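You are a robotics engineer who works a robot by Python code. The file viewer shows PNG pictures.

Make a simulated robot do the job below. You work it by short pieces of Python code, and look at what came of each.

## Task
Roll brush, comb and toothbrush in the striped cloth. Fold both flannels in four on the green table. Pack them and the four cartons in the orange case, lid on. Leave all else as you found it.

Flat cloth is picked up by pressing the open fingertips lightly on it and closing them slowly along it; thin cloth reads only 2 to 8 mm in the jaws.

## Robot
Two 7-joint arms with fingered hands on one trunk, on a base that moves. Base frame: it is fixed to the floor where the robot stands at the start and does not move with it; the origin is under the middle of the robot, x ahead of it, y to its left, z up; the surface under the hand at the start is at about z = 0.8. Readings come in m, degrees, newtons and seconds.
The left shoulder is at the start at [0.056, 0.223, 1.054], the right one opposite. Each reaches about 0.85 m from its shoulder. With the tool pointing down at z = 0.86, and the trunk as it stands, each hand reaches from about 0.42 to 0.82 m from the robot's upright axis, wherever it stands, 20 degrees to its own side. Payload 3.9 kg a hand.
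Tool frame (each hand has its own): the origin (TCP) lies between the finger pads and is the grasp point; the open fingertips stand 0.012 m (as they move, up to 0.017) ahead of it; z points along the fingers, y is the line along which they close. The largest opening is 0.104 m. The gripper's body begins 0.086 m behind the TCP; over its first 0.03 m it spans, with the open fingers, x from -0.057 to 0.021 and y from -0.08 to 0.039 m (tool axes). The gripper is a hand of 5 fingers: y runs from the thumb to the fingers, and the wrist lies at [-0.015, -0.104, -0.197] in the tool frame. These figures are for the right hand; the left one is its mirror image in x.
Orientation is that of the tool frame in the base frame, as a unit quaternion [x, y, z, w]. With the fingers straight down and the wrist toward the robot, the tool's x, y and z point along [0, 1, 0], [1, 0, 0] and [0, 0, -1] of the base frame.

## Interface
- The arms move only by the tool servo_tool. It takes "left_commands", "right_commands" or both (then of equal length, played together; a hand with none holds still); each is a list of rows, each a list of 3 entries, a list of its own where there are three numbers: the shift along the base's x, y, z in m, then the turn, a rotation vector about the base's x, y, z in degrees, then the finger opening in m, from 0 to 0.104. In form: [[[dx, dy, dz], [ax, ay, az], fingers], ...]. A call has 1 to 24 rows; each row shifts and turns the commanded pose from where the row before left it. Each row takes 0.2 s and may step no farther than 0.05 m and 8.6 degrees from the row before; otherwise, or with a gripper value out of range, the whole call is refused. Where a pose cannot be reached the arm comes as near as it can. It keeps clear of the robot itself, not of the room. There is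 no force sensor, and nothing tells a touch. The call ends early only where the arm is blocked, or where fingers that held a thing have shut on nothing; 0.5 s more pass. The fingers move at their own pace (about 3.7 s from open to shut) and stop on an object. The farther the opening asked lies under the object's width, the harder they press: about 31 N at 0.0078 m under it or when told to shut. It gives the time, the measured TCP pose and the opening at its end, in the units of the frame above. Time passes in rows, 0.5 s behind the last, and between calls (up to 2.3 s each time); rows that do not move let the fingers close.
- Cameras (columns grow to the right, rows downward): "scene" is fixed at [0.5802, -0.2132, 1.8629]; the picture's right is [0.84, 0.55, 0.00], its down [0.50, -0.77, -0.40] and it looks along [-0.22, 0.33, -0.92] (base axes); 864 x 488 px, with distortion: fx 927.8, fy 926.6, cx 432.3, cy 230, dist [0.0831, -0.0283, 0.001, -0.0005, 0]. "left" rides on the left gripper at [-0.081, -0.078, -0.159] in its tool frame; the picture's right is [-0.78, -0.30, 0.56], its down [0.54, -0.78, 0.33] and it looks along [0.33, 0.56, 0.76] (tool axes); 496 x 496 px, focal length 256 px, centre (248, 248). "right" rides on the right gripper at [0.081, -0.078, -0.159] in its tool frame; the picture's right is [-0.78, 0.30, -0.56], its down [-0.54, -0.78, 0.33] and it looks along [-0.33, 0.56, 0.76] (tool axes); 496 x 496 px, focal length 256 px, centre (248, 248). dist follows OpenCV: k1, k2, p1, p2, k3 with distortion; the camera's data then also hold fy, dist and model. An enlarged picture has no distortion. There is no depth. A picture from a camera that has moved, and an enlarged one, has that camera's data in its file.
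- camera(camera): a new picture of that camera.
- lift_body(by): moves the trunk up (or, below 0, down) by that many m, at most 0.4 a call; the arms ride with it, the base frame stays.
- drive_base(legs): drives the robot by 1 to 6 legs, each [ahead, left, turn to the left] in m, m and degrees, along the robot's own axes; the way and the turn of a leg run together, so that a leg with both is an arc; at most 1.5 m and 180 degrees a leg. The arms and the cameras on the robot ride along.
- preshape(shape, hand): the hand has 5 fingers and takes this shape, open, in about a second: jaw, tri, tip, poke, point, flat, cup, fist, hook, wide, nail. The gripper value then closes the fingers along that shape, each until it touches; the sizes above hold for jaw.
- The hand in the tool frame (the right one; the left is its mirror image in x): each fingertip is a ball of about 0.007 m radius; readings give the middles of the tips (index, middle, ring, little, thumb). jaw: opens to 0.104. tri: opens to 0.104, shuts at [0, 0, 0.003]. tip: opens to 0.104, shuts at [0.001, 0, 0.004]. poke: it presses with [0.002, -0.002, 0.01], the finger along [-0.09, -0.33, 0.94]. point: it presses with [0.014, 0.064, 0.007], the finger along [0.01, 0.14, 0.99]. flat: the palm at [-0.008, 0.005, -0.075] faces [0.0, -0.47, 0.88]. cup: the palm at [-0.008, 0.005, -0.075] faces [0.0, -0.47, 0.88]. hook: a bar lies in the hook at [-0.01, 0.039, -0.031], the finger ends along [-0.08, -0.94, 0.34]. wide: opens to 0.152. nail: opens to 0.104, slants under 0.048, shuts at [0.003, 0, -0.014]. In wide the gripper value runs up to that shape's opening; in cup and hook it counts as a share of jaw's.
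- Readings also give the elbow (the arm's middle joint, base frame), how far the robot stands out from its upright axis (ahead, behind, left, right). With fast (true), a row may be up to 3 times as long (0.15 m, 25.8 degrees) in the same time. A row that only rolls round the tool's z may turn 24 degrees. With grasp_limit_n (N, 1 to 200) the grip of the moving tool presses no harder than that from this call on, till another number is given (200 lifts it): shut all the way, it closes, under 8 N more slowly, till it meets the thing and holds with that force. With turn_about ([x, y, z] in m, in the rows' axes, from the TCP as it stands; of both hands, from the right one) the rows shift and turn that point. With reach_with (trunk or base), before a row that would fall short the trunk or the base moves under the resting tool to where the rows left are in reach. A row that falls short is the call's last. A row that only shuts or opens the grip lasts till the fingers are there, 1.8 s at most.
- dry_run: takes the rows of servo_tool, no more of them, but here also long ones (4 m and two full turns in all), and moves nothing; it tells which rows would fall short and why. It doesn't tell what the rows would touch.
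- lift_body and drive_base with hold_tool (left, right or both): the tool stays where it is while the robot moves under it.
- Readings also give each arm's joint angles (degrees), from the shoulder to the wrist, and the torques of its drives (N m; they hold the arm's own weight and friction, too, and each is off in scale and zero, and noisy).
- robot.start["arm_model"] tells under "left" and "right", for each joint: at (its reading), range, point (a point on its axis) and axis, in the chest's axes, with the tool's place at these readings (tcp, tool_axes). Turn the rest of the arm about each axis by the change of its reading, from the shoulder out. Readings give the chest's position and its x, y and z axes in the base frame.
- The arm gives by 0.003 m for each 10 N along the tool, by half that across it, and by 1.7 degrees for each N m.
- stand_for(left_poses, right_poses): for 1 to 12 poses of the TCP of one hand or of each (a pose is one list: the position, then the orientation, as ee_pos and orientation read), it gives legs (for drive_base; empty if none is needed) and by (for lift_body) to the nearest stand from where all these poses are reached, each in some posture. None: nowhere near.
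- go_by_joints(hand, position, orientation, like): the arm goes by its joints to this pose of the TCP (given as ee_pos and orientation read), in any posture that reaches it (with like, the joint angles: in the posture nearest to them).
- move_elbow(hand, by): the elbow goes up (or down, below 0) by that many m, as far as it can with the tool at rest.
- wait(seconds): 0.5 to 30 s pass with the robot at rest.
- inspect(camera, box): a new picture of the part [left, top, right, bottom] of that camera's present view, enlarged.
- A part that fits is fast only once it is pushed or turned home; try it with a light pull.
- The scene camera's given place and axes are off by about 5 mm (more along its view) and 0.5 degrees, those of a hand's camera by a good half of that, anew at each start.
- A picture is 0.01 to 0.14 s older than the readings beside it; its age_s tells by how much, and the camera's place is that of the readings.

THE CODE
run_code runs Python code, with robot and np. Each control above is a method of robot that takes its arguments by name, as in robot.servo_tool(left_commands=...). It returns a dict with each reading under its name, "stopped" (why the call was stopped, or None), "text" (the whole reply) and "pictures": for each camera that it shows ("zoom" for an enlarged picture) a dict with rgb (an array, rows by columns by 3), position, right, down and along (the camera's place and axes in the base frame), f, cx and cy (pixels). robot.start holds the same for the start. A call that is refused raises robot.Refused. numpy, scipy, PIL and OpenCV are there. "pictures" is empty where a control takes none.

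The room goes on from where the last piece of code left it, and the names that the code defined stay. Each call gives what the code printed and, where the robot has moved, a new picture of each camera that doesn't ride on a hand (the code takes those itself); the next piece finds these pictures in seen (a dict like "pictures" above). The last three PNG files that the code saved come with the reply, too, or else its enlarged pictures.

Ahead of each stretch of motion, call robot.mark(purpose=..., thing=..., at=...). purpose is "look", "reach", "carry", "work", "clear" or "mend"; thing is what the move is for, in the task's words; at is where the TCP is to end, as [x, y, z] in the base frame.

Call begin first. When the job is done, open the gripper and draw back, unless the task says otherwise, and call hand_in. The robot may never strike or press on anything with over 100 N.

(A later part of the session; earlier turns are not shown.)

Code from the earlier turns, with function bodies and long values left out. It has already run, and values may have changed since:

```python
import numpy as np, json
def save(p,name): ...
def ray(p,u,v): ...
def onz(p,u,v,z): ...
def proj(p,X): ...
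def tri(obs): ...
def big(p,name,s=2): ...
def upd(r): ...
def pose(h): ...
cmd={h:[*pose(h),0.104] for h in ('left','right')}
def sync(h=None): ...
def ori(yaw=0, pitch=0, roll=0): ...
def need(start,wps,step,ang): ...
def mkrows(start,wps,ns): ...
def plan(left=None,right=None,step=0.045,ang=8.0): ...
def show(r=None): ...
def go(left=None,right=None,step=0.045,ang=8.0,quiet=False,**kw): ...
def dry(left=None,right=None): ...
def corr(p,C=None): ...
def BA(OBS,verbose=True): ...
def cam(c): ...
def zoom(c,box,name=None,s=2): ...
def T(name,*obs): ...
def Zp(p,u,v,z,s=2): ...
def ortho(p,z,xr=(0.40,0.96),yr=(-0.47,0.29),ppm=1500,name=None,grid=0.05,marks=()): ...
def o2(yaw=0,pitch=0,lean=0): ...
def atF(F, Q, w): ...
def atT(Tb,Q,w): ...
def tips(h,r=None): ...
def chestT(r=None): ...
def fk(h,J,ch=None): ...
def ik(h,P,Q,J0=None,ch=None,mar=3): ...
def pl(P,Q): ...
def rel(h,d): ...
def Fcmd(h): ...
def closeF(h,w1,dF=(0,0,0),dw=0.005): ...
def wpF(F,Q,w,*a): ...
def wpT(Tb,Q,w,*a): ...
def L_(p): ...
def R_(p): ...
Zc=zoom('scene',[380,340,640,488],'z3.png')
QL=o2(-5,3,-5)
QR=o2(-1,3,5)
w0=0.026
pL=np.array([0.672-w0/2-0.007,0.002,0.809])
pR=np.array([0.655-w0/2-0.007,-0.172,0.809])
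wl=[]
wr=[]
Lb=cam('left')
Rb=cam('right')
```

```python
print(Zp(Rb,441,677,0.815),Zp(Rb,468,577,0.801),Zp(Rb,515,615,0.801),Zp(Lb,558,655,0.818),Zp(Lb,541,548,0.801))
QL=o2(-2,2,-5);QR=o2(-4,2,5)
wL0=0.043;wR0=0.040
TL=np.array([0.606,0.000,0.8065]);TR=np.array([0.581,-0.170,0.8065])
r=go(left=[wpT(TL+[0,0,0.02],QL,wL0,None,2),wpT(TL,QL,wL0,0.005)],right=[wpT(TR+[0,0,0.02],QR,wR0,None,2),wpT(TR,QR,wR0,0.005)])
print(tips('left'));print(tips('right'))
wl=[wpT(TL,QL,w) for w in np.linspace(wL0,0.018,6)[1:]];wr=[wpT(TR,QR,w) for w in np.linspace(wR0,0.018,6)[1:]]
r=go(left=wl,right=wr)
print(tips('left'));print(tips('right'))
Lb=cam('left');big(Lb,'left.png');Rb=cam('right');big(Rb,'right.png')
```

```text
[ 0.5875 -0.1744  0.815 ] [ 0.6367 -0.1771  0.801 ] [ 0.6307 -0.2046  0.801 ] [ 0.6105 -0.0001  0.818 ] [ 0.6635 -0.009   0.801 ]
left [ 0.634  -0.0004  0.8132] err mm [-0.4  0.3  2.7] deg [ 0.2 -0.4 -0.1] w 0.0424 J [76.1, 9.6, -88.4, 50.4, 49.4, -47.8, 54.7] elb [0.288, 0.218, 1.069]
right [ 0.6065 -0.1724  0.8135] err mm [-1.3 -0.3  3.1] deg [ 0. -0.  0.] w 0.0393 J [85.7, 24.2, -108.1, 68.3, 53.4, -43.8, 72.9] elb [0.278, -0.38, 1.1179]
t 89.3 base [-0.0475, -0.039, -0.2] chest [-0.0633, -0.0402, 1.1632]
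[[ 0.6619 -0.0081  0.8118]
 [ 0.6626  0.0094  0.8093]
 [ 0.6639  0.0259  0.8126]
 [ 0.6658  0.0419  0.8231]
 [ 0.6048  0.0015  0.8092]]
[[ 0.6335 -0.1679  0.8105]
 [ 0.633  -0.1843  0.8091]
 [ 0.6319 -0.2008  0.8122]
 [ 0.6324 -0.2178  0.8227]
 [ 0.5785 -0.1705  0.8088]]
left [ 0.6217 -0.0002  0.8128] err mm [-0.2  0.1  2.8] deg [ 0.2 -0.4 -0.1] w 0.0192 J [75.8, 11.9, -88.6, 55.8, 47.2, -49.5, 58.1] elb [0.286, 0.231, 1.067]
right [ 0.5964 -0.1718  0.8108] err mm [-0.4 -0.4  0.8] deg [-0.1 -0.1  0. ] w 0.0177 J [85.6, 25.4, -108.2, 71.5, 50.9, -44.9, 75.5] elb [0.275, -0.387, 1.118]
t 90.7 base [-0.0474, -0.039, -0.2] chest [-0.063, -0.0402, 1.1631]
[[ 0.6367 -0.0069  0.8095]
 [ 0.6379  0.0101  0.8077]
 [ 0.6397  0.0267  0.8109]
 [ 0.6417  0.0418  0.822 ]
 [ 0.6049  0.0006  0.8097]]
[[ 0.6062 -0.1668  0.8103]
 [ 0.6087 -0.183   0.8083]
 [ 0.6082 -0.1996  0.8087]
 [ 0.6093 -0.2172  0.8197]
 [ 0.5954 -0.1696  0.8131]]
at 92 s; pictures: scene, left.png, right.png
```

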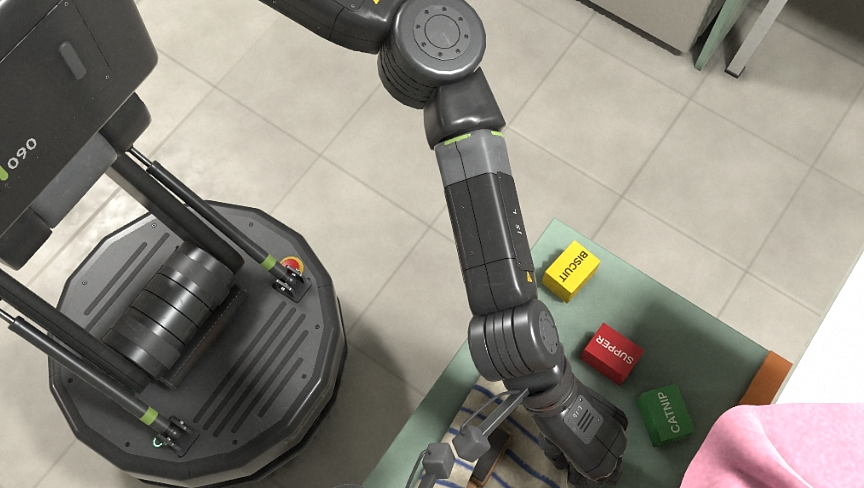

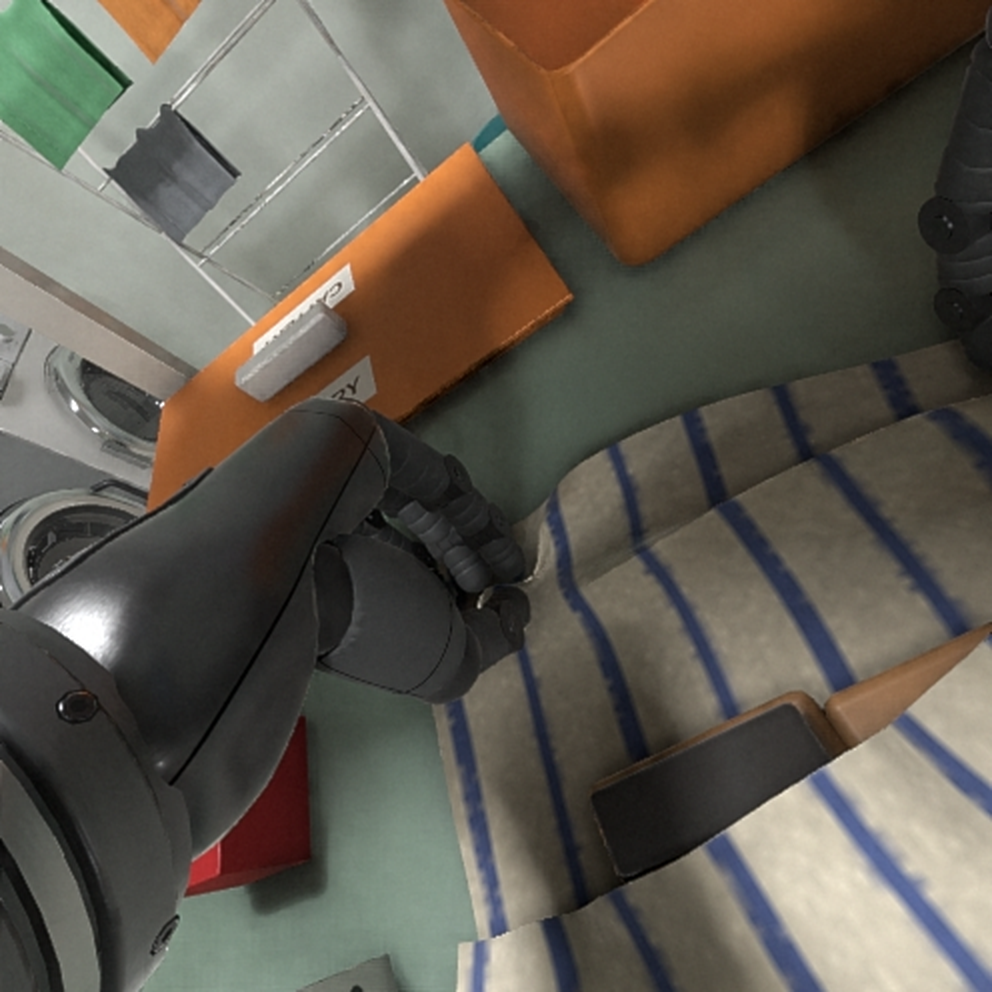

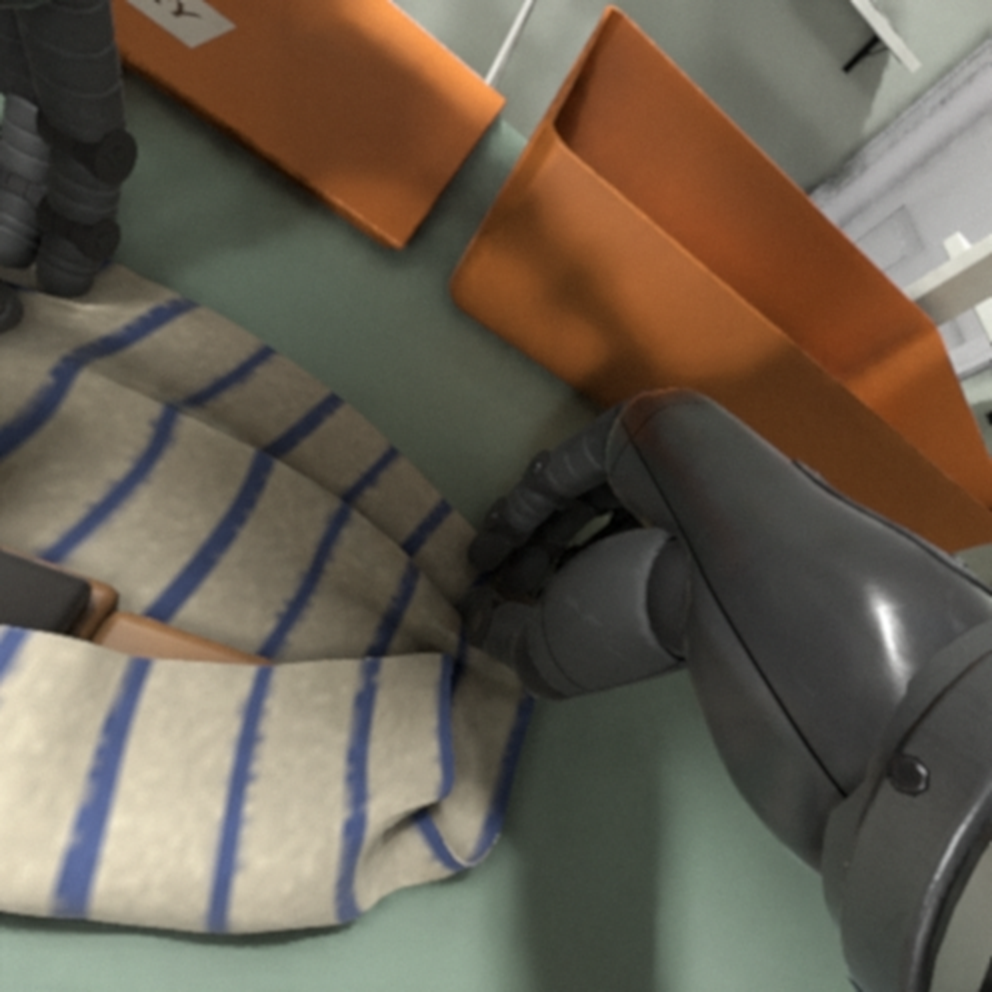

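```python
print(r['left_fingertips'],r['right_fingertips'])
Zd=zoom('left',[200,230,330,360],'z1.png');Ze=zoom('right',[180,230,310,360],'z2.png')
```

```text
[[-0.0058, 0.0151, 0.0044], [0.0113, 0.0156, 0.0048], [0.0277, 0.0169, 0.0003], [0.0418, 0.0188, -0.012], [0.0004, -0.0169, 0.0024]] [[0.0056, 0.0094, 0.0013], [-0.0105, 0.0129, 0.0021], [-0.027, 0.0136, 0.0003], [-0.0435, 0.0163, -0.0121], [0.0023, -0.0011, -0.0022]]
at 92 s; pictures: z1.png, z2.png
```

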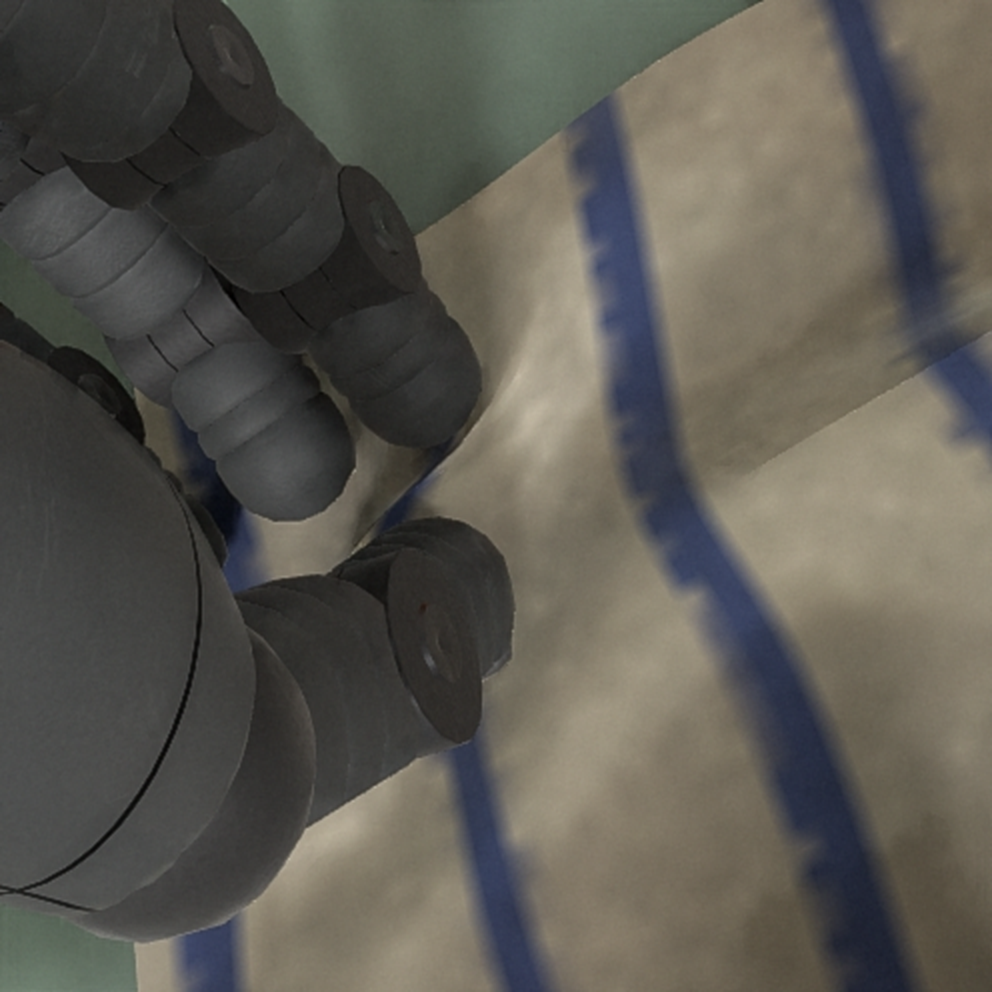

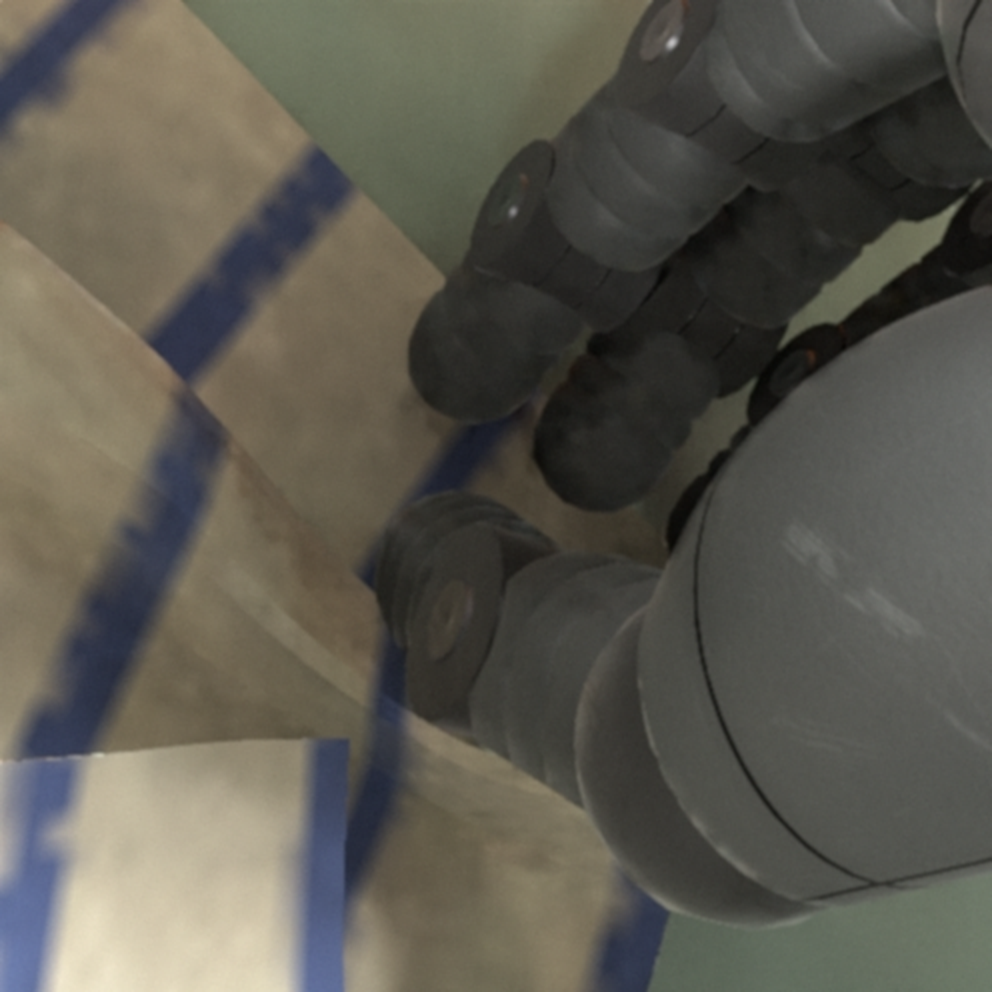

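```python
r=go(left=[(rel('left',[0,0,0.012]),None,0.024,None,2),([0.618,0.003,0.838],None,0.06,None,4)],right=[(rel('right',[0,0,0.012]),None,0.024,None,2),([0.592,-0.180,0.838],None,0.045,None,4)])
print(r['right_fingertips'])
Lb=cam('left');big(Lb,'left.png');Rb=cam('right');big(Rb,'right.png')
ortho(Lb,0.801,(0.46,0.72),(-0.22,0.08),3000,'o1.png',0.02);
```

```text
left [0.6174 0.0037 0.8379] err mm [-0.6  0.7 -0.1] deg [ 0.2 -0.2 -0.1] w 0.06 J [78.4, 14.4, -89.2, 60.9, 48.6, -52.4, 59.4] elb [0.287, 0.245, 1.083]
right [ 0.5915 -0.1805  0.8379] err mm [-0.5 -0.5 -0.1] deg [ 0. -0.  0.] w 0.0445 J [88.3, 28.5, -107.2, 76.1, 52.5, -47.4, 74.4] elb [0.27, -0.403, 1.133]
t 93.8 base [-0.0475, -0.039, -0.2] chest [-0.062, -0.0403, 1.1632]
[[0.0063, 0.0293, 0.0028], [-0.0112, 0.0286, 0.0037], [-0.0272, 0.0295, -0.0002], [-0.0433, 0.0318, -0.0123], [0.0005, -0.0308, 0.0025]]
at 94 s; pictures: scene, left.png, right.png, o1.png
```

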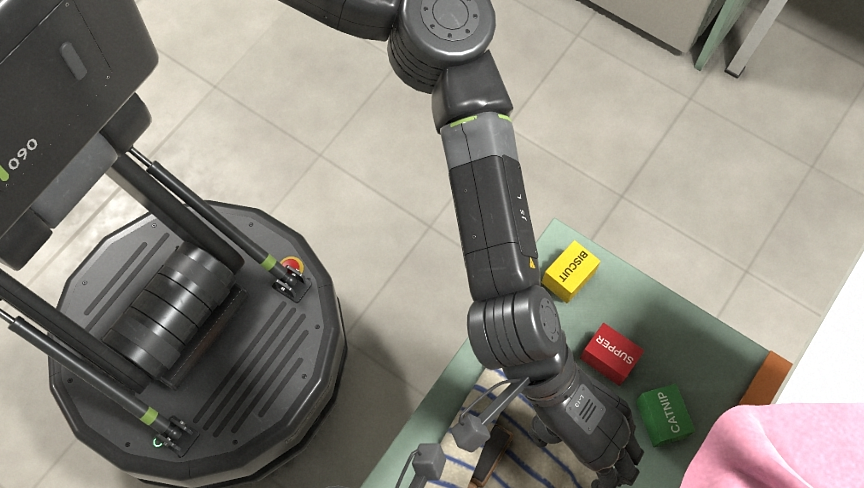

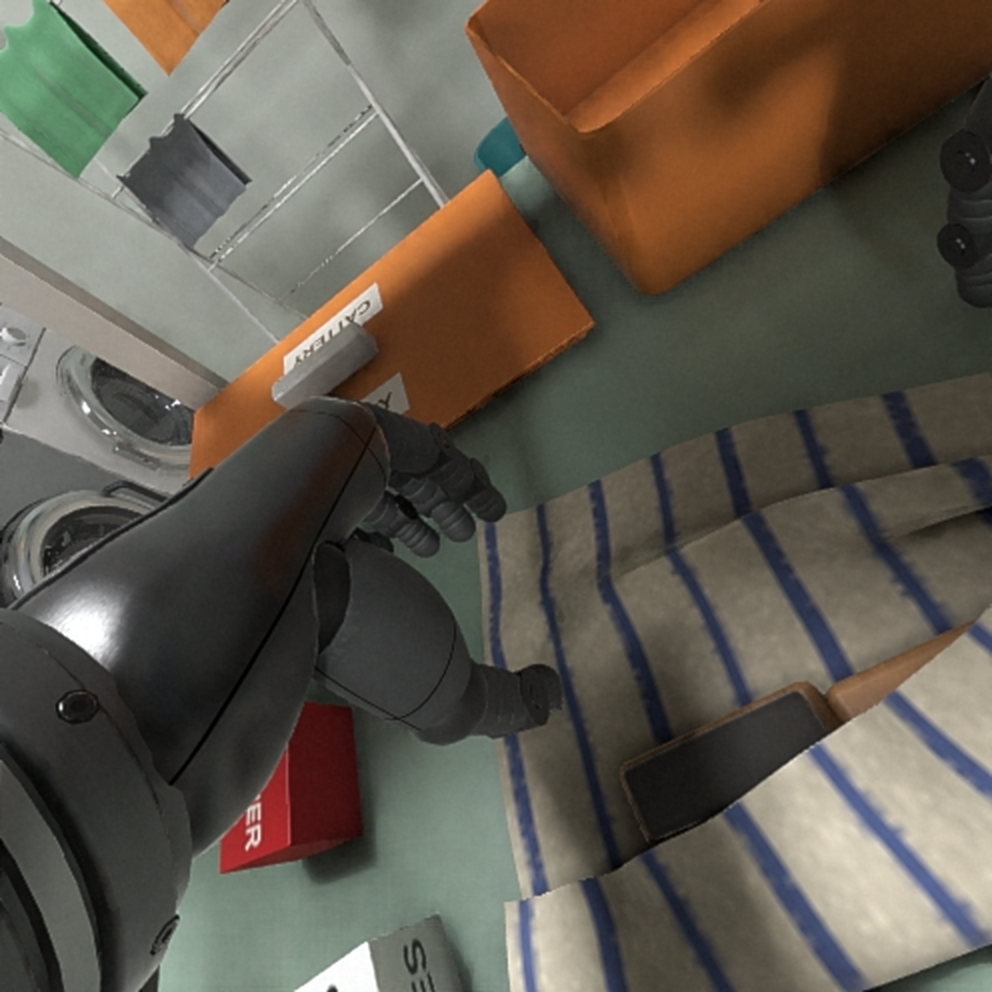

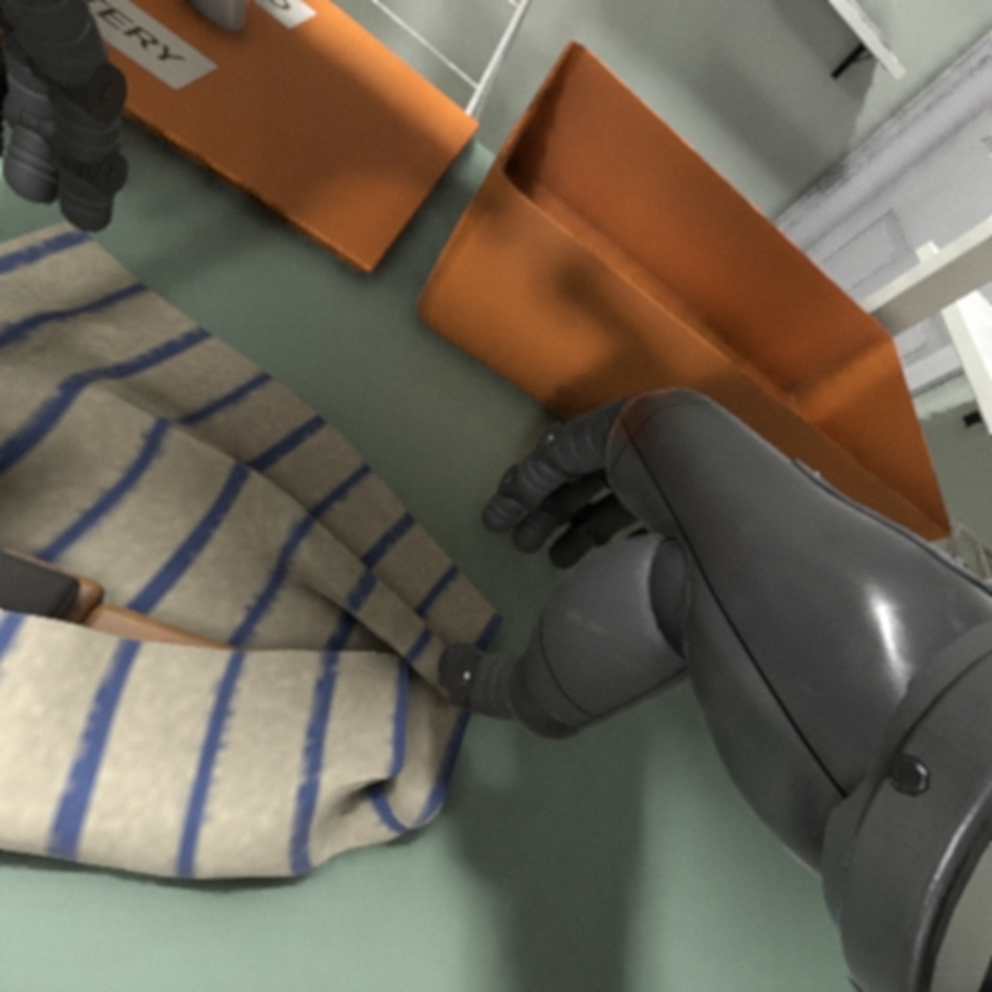

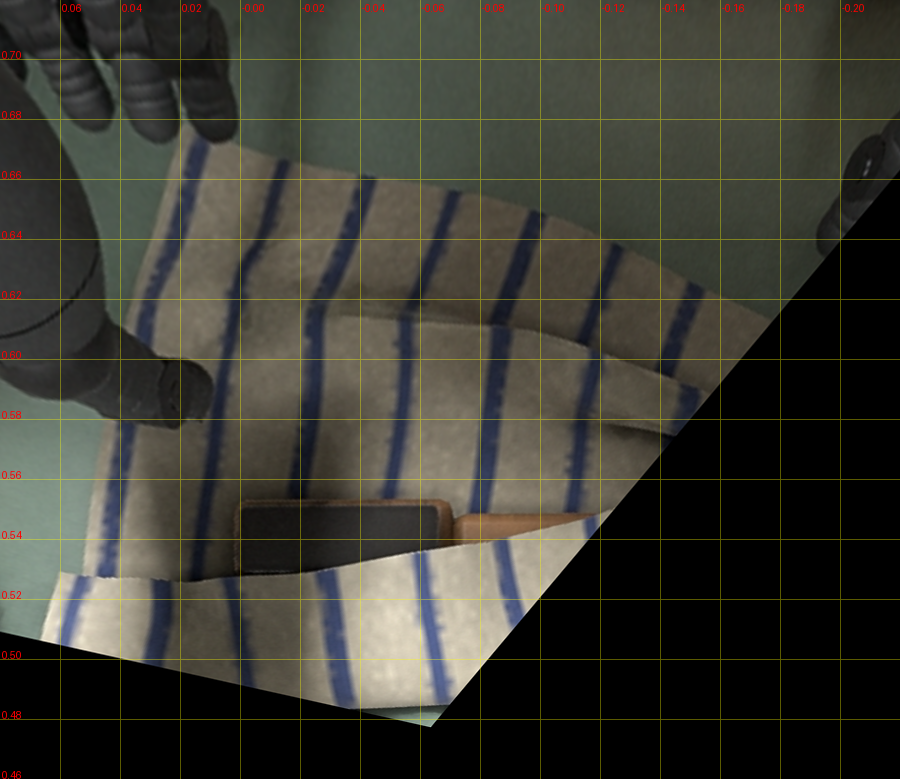

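```python
print(Zp(Rb,455,568,0.801),Zp(Rb,500,617,0.801),Zp(Lb,541,505,0.801),Zp(Lb,598,481,0.801),Zp(Lb,491,523,0.801))
QL=o2(-10,-14,-3);QR=o2(0,-16,3)
FL0=np.array([0.662,-0.016,0.8068]);FR0=np.array([0.604,-0.180,0.8068])
FL1=np.array([0.650,-0.004,0.8068]);FR1=np.array([0.634,-0.180,0.8068])
r=go(left=[wpF(FL0+[0,0,0.012],QL,0.06),wpF(FL0,QL,0.06,0.004)],right=[wpF(FR0+[0,0,0.012],QR,0.06),wpF(FR0,QR,0.06,0.004)])
print(tips('left'));print(tips('right'))
r=go(left=[wpF(FL1,QL,0.06,0.006)],right=[wpF(FR1,QR,0.06,0.006)])
print(tips('left'));print(tips('right'))
Lb=cam('left');big(Lb,'left.png');Rb=cam('right');big(Rb,'right.png')
ortho(Lb,0.801,(0.46,0.72),(-0.22,0.08),3000,'o1.png',0.02);
```

```text
[ 0.6105 -0.1791  0.801 ] [ 0.598  -0.2065  0.801 ] [ 0.6663 -0.0154  0.801 ] [ 0.6605 -0.0445  0.801 ] [0.6733 0.0119 0.801 ]
left [ 0.6269 -0.0093  0.8308] err mm [-0.7  0.4 11.2] deg [0.1 0.1 0.1] w 0.06 J [81.3, -10.2, -80.0, 9.2, 74.6, -57.6, 11.4] elb [0.288, 0.106, 1.102]
right [ 0.5684 -0.1806  0.8289] err mm [-1.1 -0.4  8.1] deg [ 0.1 -0.1 -0.1] w 0.0595 J [88.5, 23.2, -105.1, 62.9, 80.4, -55.8, 47.0] elb [0.282, -0.375, 1.1341]
t 95.3 base [-0.0475, -0.039, -0.2] chest [-0.0618, -0.0405, 1.1632]
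[[ 0.6597 -0.0217  0.8181]
 [ 0.6628 -0.0044  0.8173]
 [ 0.6676  0.0118  0.8201]
 [ 0.6753  0.026   0.8306]
 [ 0.5897 -0.0026  0.8367]]
[[ 0.6025 -0.1745  0.8145]
 [ 0.6021 -0.1921  0.8144]
 [ 0.6044 -0.2079  0.817 ]
 [ 0.6095 -0.2238  0.8274]
 [ 0.5313 -0.1803  0.8364]]
left [0.6138 0.0024 0.8313] err mm [-1.8  0.1 11.7] deg [0.2 0.2 0.1] w 0.06 J [80.7, 1.9, -85.1, 32.8, 72.8, -60.1, 24.7] elb [0.296, 0.174, 1.094]
right [ 0.5997 -0.1804  0.8295] err mm [ 0.2 -0.2  8.7] deg [-0.1 -0.2  0. ] w 0.0595 J [86.8, 17.7, -102.5, 49.8, 83.9, -56.4, 38.0] elb [0.291, -0.344, 1.124]
t 97.6 base [-0.0475, -0.039, -0.2] chest [-0.0615, -0.0404, 1.1623]
[[ 0.6466 -0.01    0.8185]
 [ 0.6497  0.0073  0.8178]
 [ 0.6545  0.0235  0.8206]
 [ 0.6622  0.0378  0.8311]
 [ 0.5766  0.0091  0.8372]]
[[ 0.6338 -0.1743  0.8152]
 [ 0.6335 -0.1919  0.8151]
 [ 0.6358 -0.2077  0.8178]
 [ 0.6409 -0.2236  0.8283]
 [ 0.5626 -0.1801  0.8369]]
at 98 s; pictures: scene, left.png, right.png, o1.png
```

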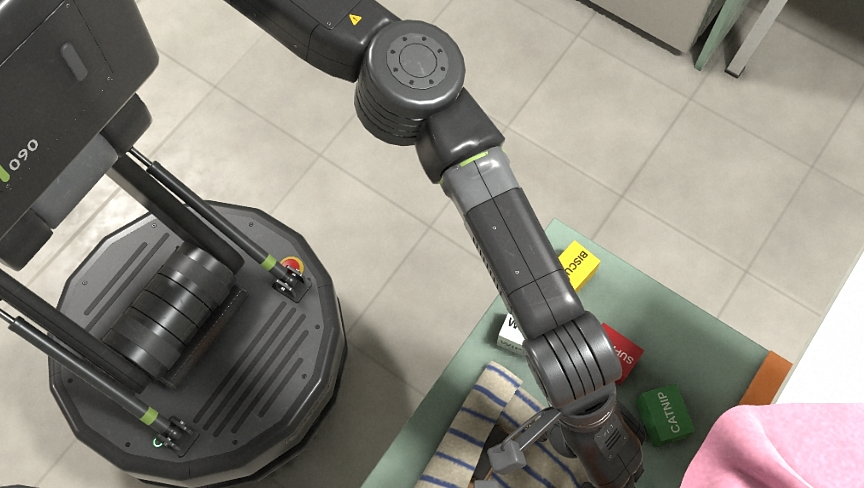

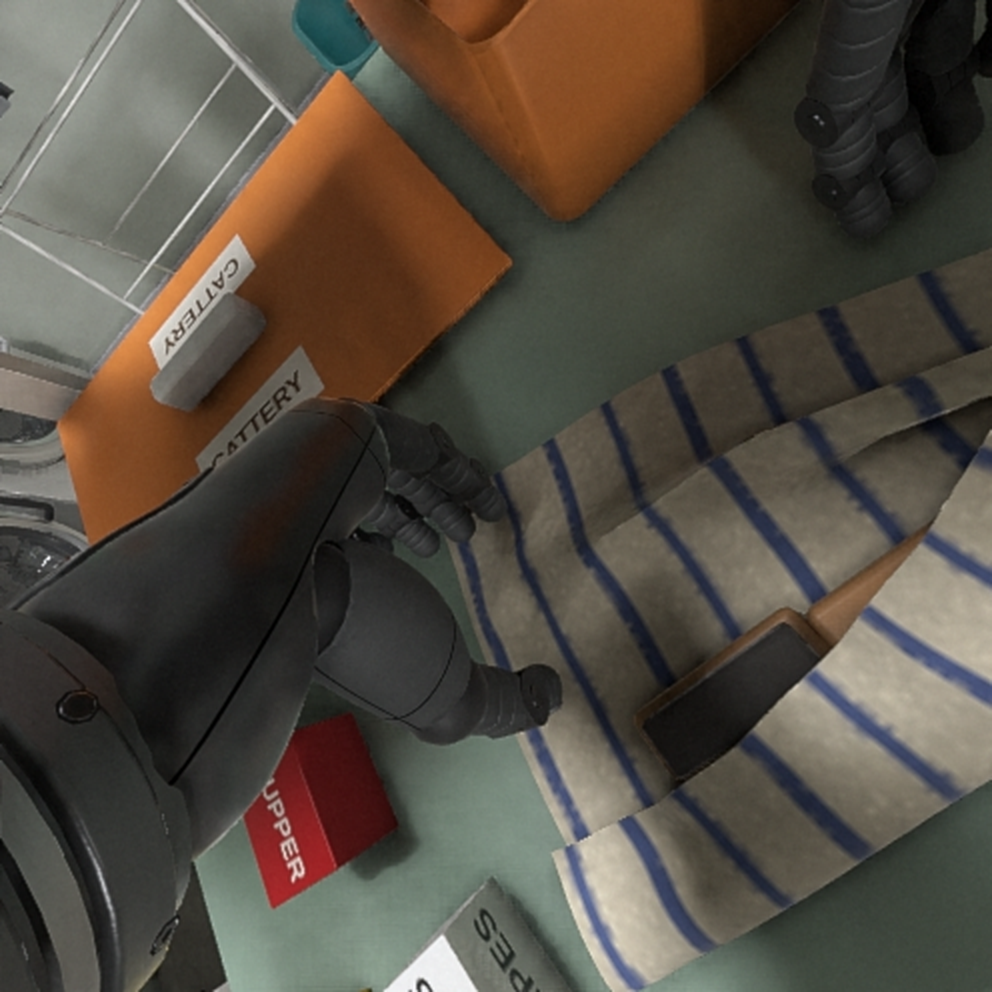

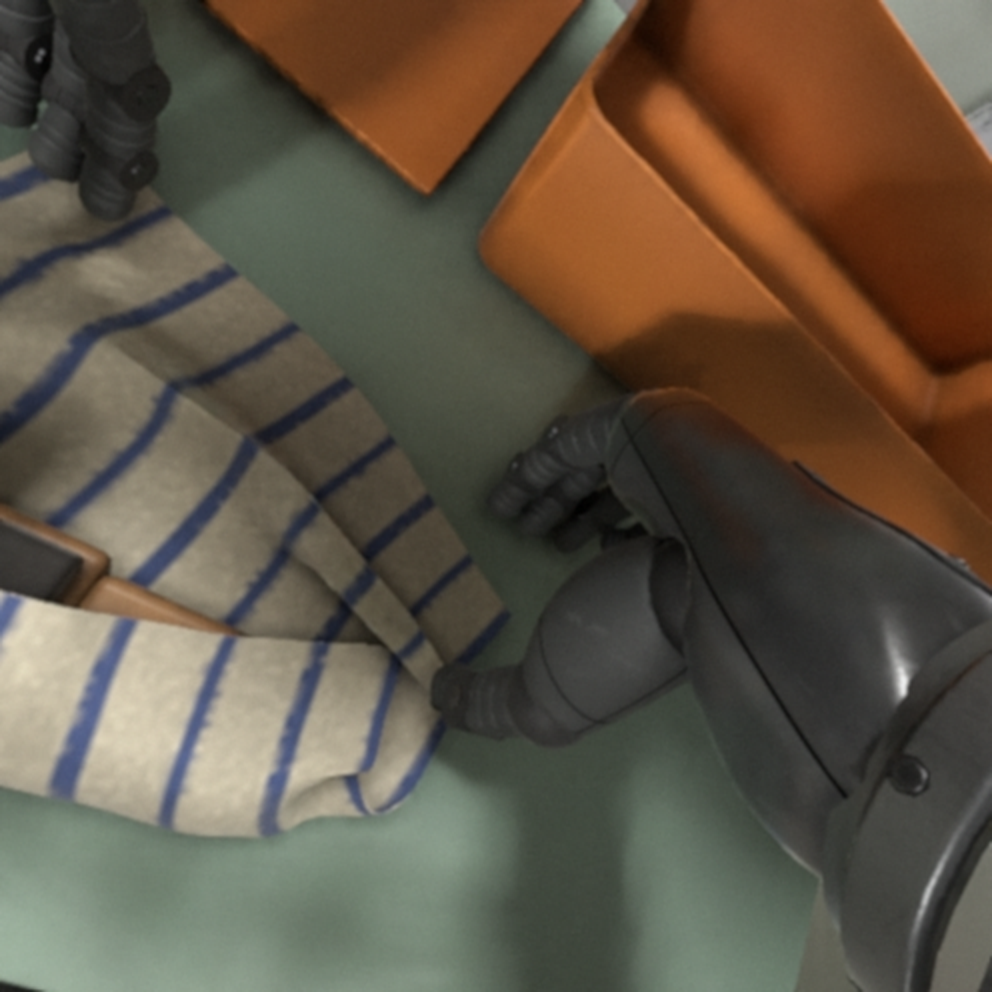

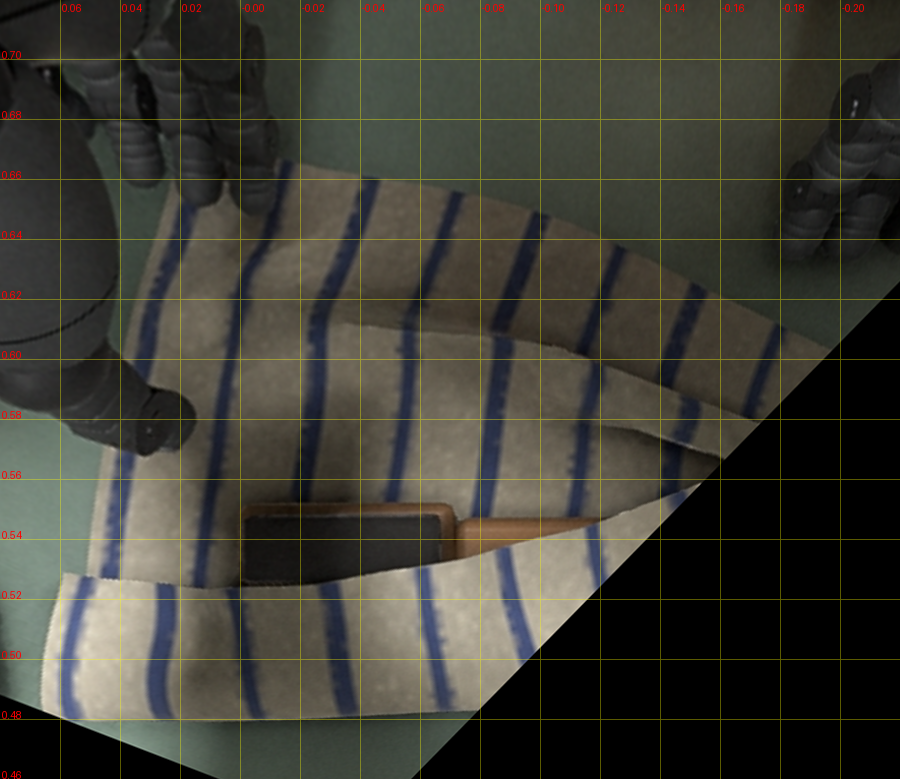

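```python
print(r['text'][:400]); print([k for k in r.keys()])
sync()
```

```text
t: 97.6
left_ee_pos: [0.6138, 0.0024, 0.8313]
left_orientation: [0.757, 0.641, -0.098, -0.079]
left_width: 0.06
left_shape: jaw
left_fingertips: [[-0.0064, 0.0365, 0.0043], [0.0112, 0.0368, 0.0041], [0.0278, 0.038, 0.0001], [0.0426, 0.0404, -0.0121], [0.0004, -0.0381, 0.0035]]
left_joint angles: [80.7, 1.9, -85.1, 32.8, 72.8, -60.1, 24.7]
left_joint torques: [27.73, 0.8, 4.13, 0.34, -0.3, 0.57, -0
['stopped', 'text', 't', 'left_ee_pos', 'left_orientation', 'left_width', 'left_shape', 'left_fingertips', 'left_joint angles', 'left_joint torques', 'left_elbow', 'right_ee_pos', 'right_orientation', 'right_width', 'right_shape', 'right_fingertips', 'right_joint angles', 'right_joint torques', 'right_elbow', "left joints allow a turn about the tool's z of", "right joints allow a turn about the tool's z of", 'trunk travel left (down, up)', 'robot x, y, heading', 'stands out', 'chest position', 'chest axes', 'pictures']
at 98 s; pictures: none, as the robot has not moved
```

```python
def extra(r):
    ks=tuple(k+':' for k in r.keys())
    return [l for l in r['text'].split('\n') if l.strip() and not l.startswith(ks)]
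def go(left=None,right=None,step=0.045,ang=8.0,quiet=False,**kw):
    pl=plan(left,right,step,ang)
    n=len(next(iter(pl.values()))[0])
    k=int(np.ceil(n/24)); m=int(np.ceil(n/k))
    for i in range(0,n,m):
        r=upd(robot.servo_tool(**{h+'_commands':v[0][i:i+m] for h,v in pl.items()},**kw))
        for h,v in pl.items(): cmd[h]=list(v[1][min(i+m,n)-1])
        ex=extra(r)
        if ex: print('NOTE',ex)
        bad=r.get('stopped') or any('short' in l for l in ex) or any(np.linalg.norm(pose(h)[0]-cmd[h][0])>0.007 for h in pl)
        if bad:
            show(r)
            for h in pl: sync(h)
            raise RuntimeError('move ended off its aim')
    if not quiet: show(r)
    return r
QL=o2(-10,-5,-3)
r=go(left=[wpF(FL0+[0,0,0.008],QL,0.06),wpF(FL0,QL,0.06,0.004)],right=[wpF(FR0+[0,0,0.008],QR,0.06),wpF(FR0,QR,0.06,0.004)])
print(tips('left'));print(tips('right'))
```

```text
left [ 0.6258 -0.0093  0.8158] err mm [-0.3  0.2  1.8] deg [ 0.  -0.3  0.1] w 0.0599 J [78.2, 5.6, -88.0, 42.1, 64.0, -50.3, 35.4] elb [0.293, 0.195, 1.079]
right [ 0.569  -0.1801  0.8224] err mm [-0.5  0.1  1.6] deg [ 0.  -0.5 -0.1] w 0.0595 J [88.3, 22.8, -106.1, 62.2, 80.6, -54.7, 47.1] elb [0.283, -0.372, 1.132]
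t 98.9 base [-0.0475, -0.039, -0.2] chest [-0.0624, -0.0404, 1.1625]
[[ 0.6602 -0.022   0.8088]
 [ 0.6627 -0.0049  0.8086]
 [ 0.6677  0.0116  0.8112]
 [ 0.6737  0.0262  0.8224]
 [ 0.5881 -0.0025  0.8154]]
[[ 0.6032 -0.174   0.8082]
 [ 0.6028 -0.1916  0.8081]
 [ 0.6051 -0.2074  0.8108]
 [ 0.6101 -0.2233  0.8213]
 [ 0.5319 -0.1798  0.8296]]
at 99 s; pictures: scene
```

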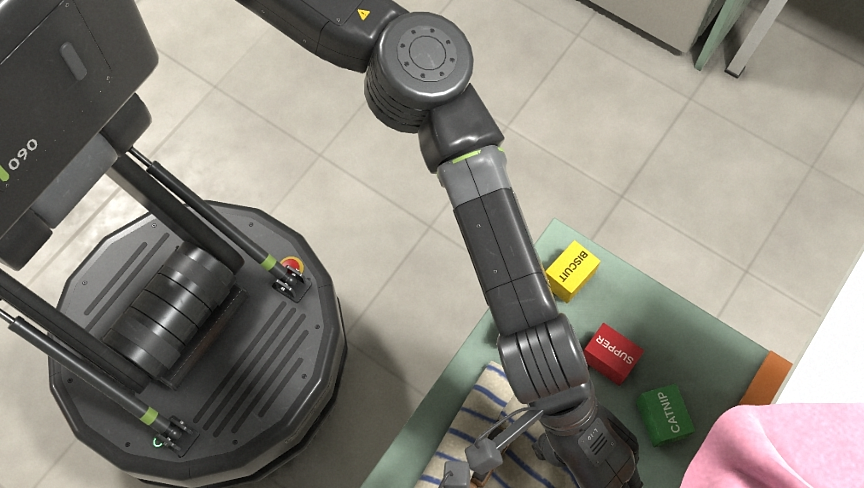

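```python
r=go(left=[wpF(FL1,QL,0.06,0.006)],right=[wpF(FR1,QR,0.06,0.006)])
print(tips('left'));print(tips('right'))
Lb=cam('left');big(Lb,'left.png');Rb=cam('right');big(Rb,'right.png')
ortho(Lb,0.801,(0.46,0.72),(-0.22,0.08),3000,'o1.png',0.02);
```

```text
left [0.6136 0.0023 0.8162] err mm [-0.5 -0.2  2.2] deg [-0.1 -0.5 -0. ] w 0.0606 J [78.1, 10.3, -88.6, 50.2, 61.7, -51.2, 39.5] elb [0.29, 0.222, 1.079]
right [ 0.5984 -0.1796  0.8222] err mm [-1.1  0.6  1.4] deg [ 0.  -0.3 -0.1] w 0.0595 J [86.3, 17.4, -103.3, 49.5, 84.1, -55.3, 38.3] elb [0.291, -0.342, 1.121]
t 100.3 base [-0.0475, -0.039, -0.2] chest [-0.0626, -0.0402, 1.1624]
[[ 0.648  -0.0105  0.8094]
 [ 0.6534  0.0075  0.808 ]
 [ 0.6556  0.0231  0.8117]
 [ 0.6615  0.0377  0.8229]
 [ 0.576   0.0092  0.8157]]
[[ 0.6325 -0.1735  0.808 ]
 [ 0.6329 -0.1907  0.8089]
 [ 0.6344 -0.2069  0.8105]
 [ 0.6395 -0.2228  0.8209]
 [ 0.5613 -0.1793  0.8295]]
at 100 s; pictures: scene, left.png, right.png, o1.png
```

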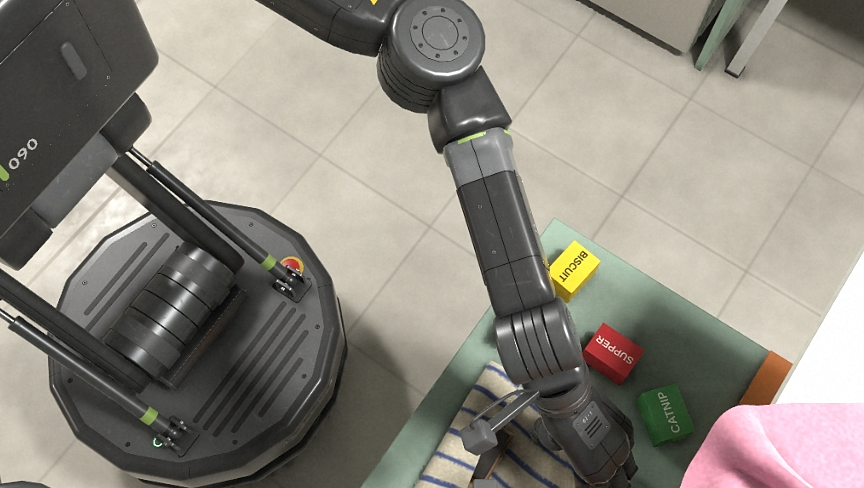

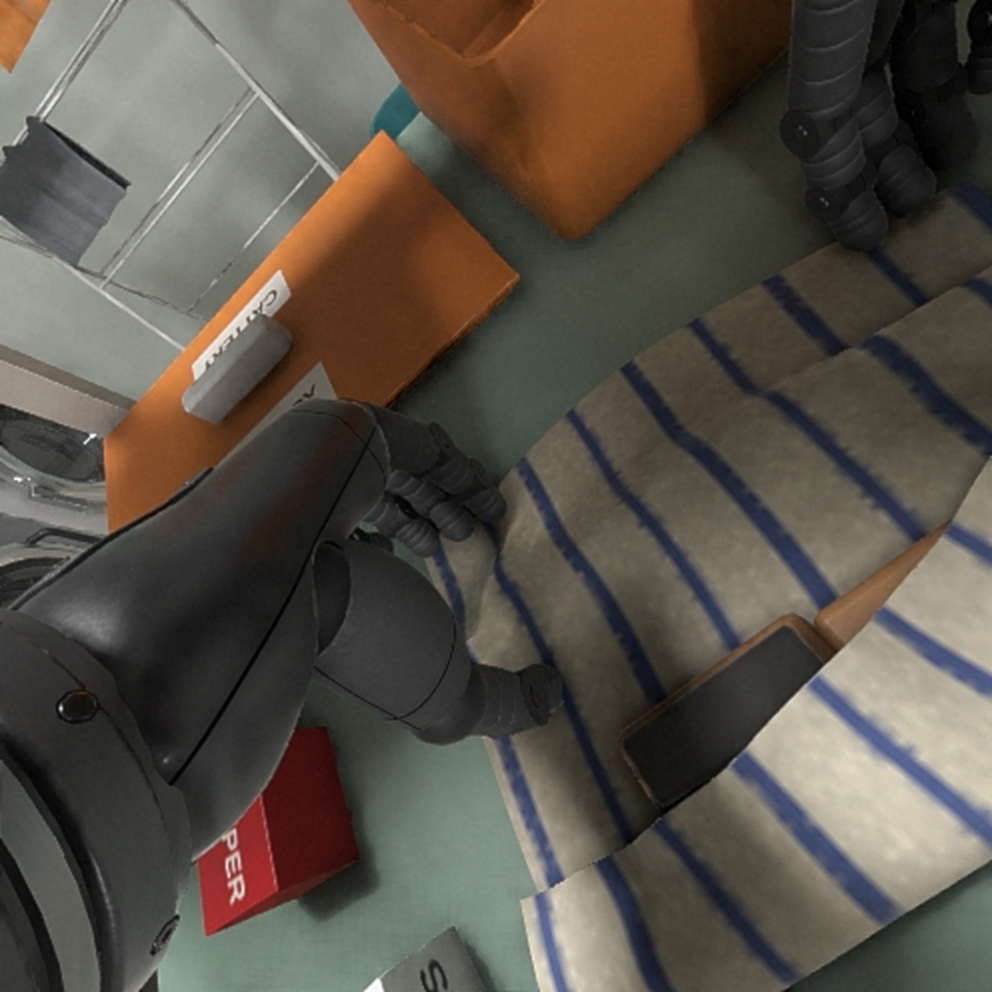

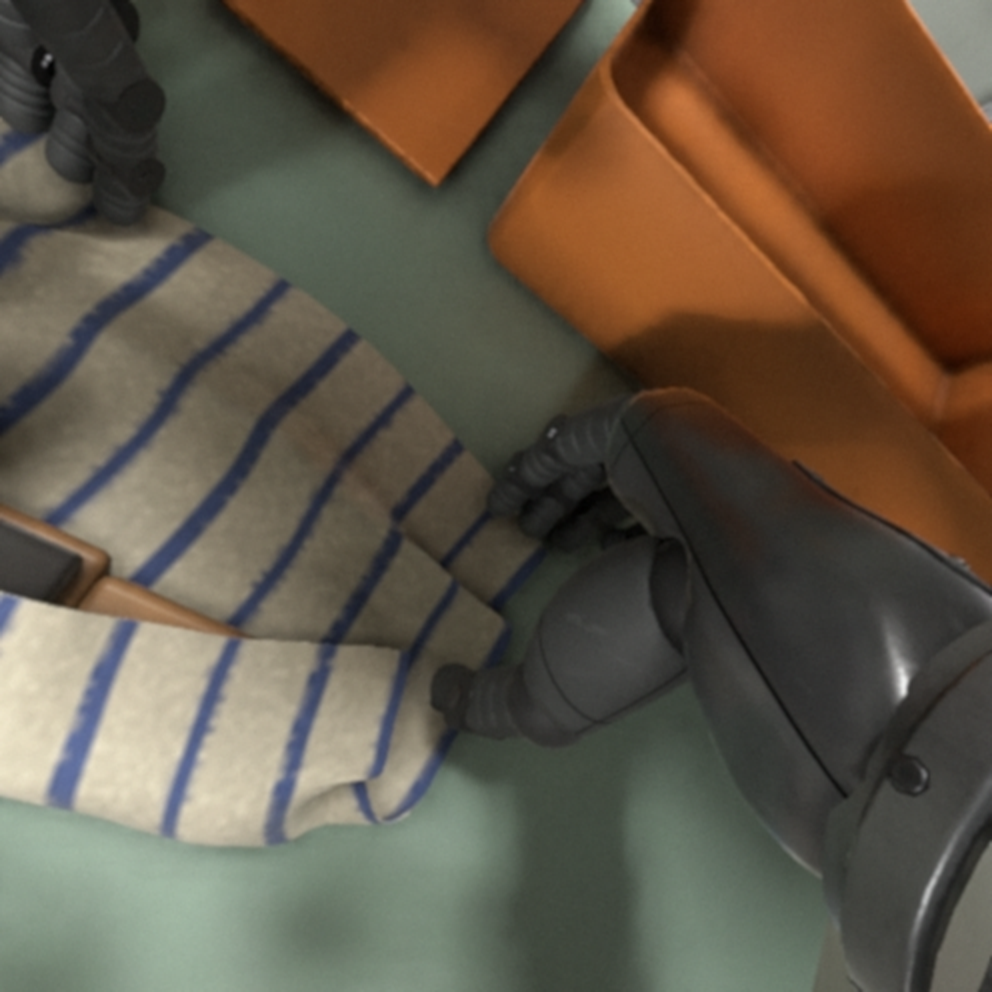

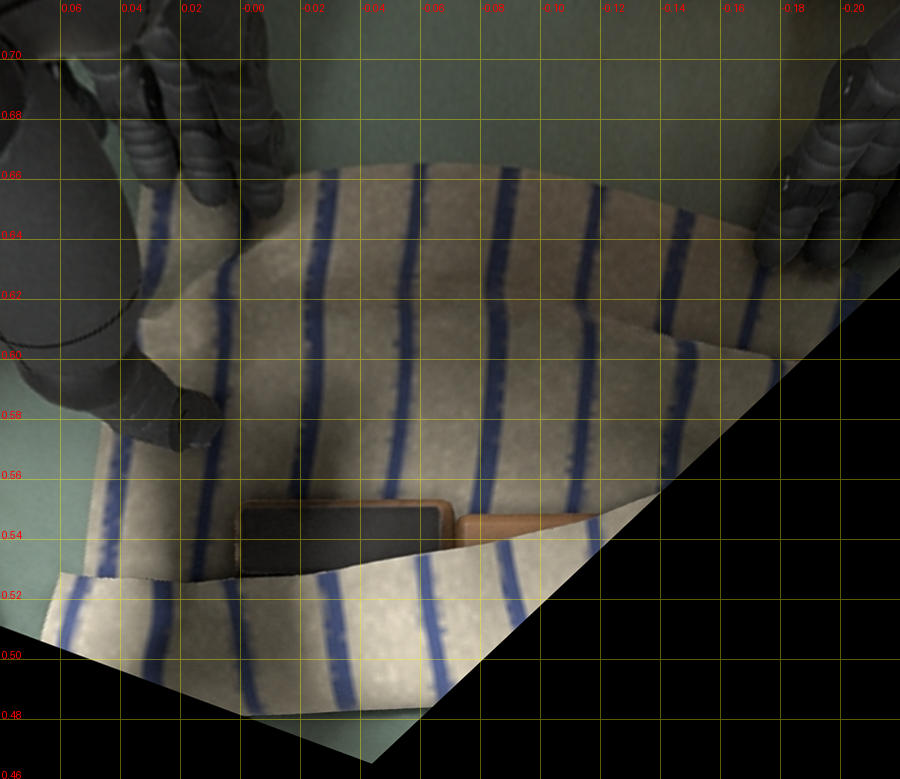

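```python
QL=o2(-10,-1,-3);QR=o2(0,-1,3)
FL1=np.array([0.648,-0.004,0.8068]);FR1=np.array([0.634,-0.180,0.8068])
ws=np.linspace(0.052,0.016,9)
wl=[wpF(FL1,o2(-10,-3,-3),0.056)]+[wpF(FL1,QL,w) for w in ws];wr=[wpF(FR1,o2(0,-8,3),0.056)]+[wpF(FR1,QR,w) for w in ws]
robot.mark(purpose="work",thing="striped cloth",at=list(wr[-1][0]))
r=go(left=wl,right=wr)
print(tips('left'));print(tips('right'))
Zd=zoom('left',[200,210,350,360],'z1.png');Ze=zoom('right',[160,210,310,360],'z2.png')
```

```text
left [ 0.6327 -0.0002  0.812 ] err mm [-0.6  1.   0.9] deg [-0.1 -0.4  0. ] w 0.0101 J [77.1, 8.5, -88.3, 46.1, 59.2, -46.6, 39.1] elb [0.29, 0.211, 1.073]
right [ 0.6177 -0.1799  0.8131] err mm [-1.4  0.3  2. ] deg [ 0.1 -0.   0. ] w 0.0156 J [87.1, 21.9, -109.8, 61.3, 65.2, -41.5, 58.7] elb [0.284, -0.368, 1.123]
t 103.7 base [-0.0475, -0.039, -0.2] chest [-0.0625, -0.0402, 1.1621]
[[ 0.6412 -0.0081  0.8081]
 [ 0.6471  0.0076  0.8082]
 [ 0.6445  0.0253  0.8095]
 [ 0.6505  0.0412  0.8219]
 [ 0.6231  0.0013  0.8099]]
[[ 0.633  -0.1737  0.8092]
 [ 0.632  -0.1908  0.8086]
 [ 0.6331 -0.2067  0.8111]
 [ 0.6354 -0.223   0.8227]
 [ 0.6014 -0.1793  0.8103]]
at 104 s; pictures: scene, z1.png, z2.png
```

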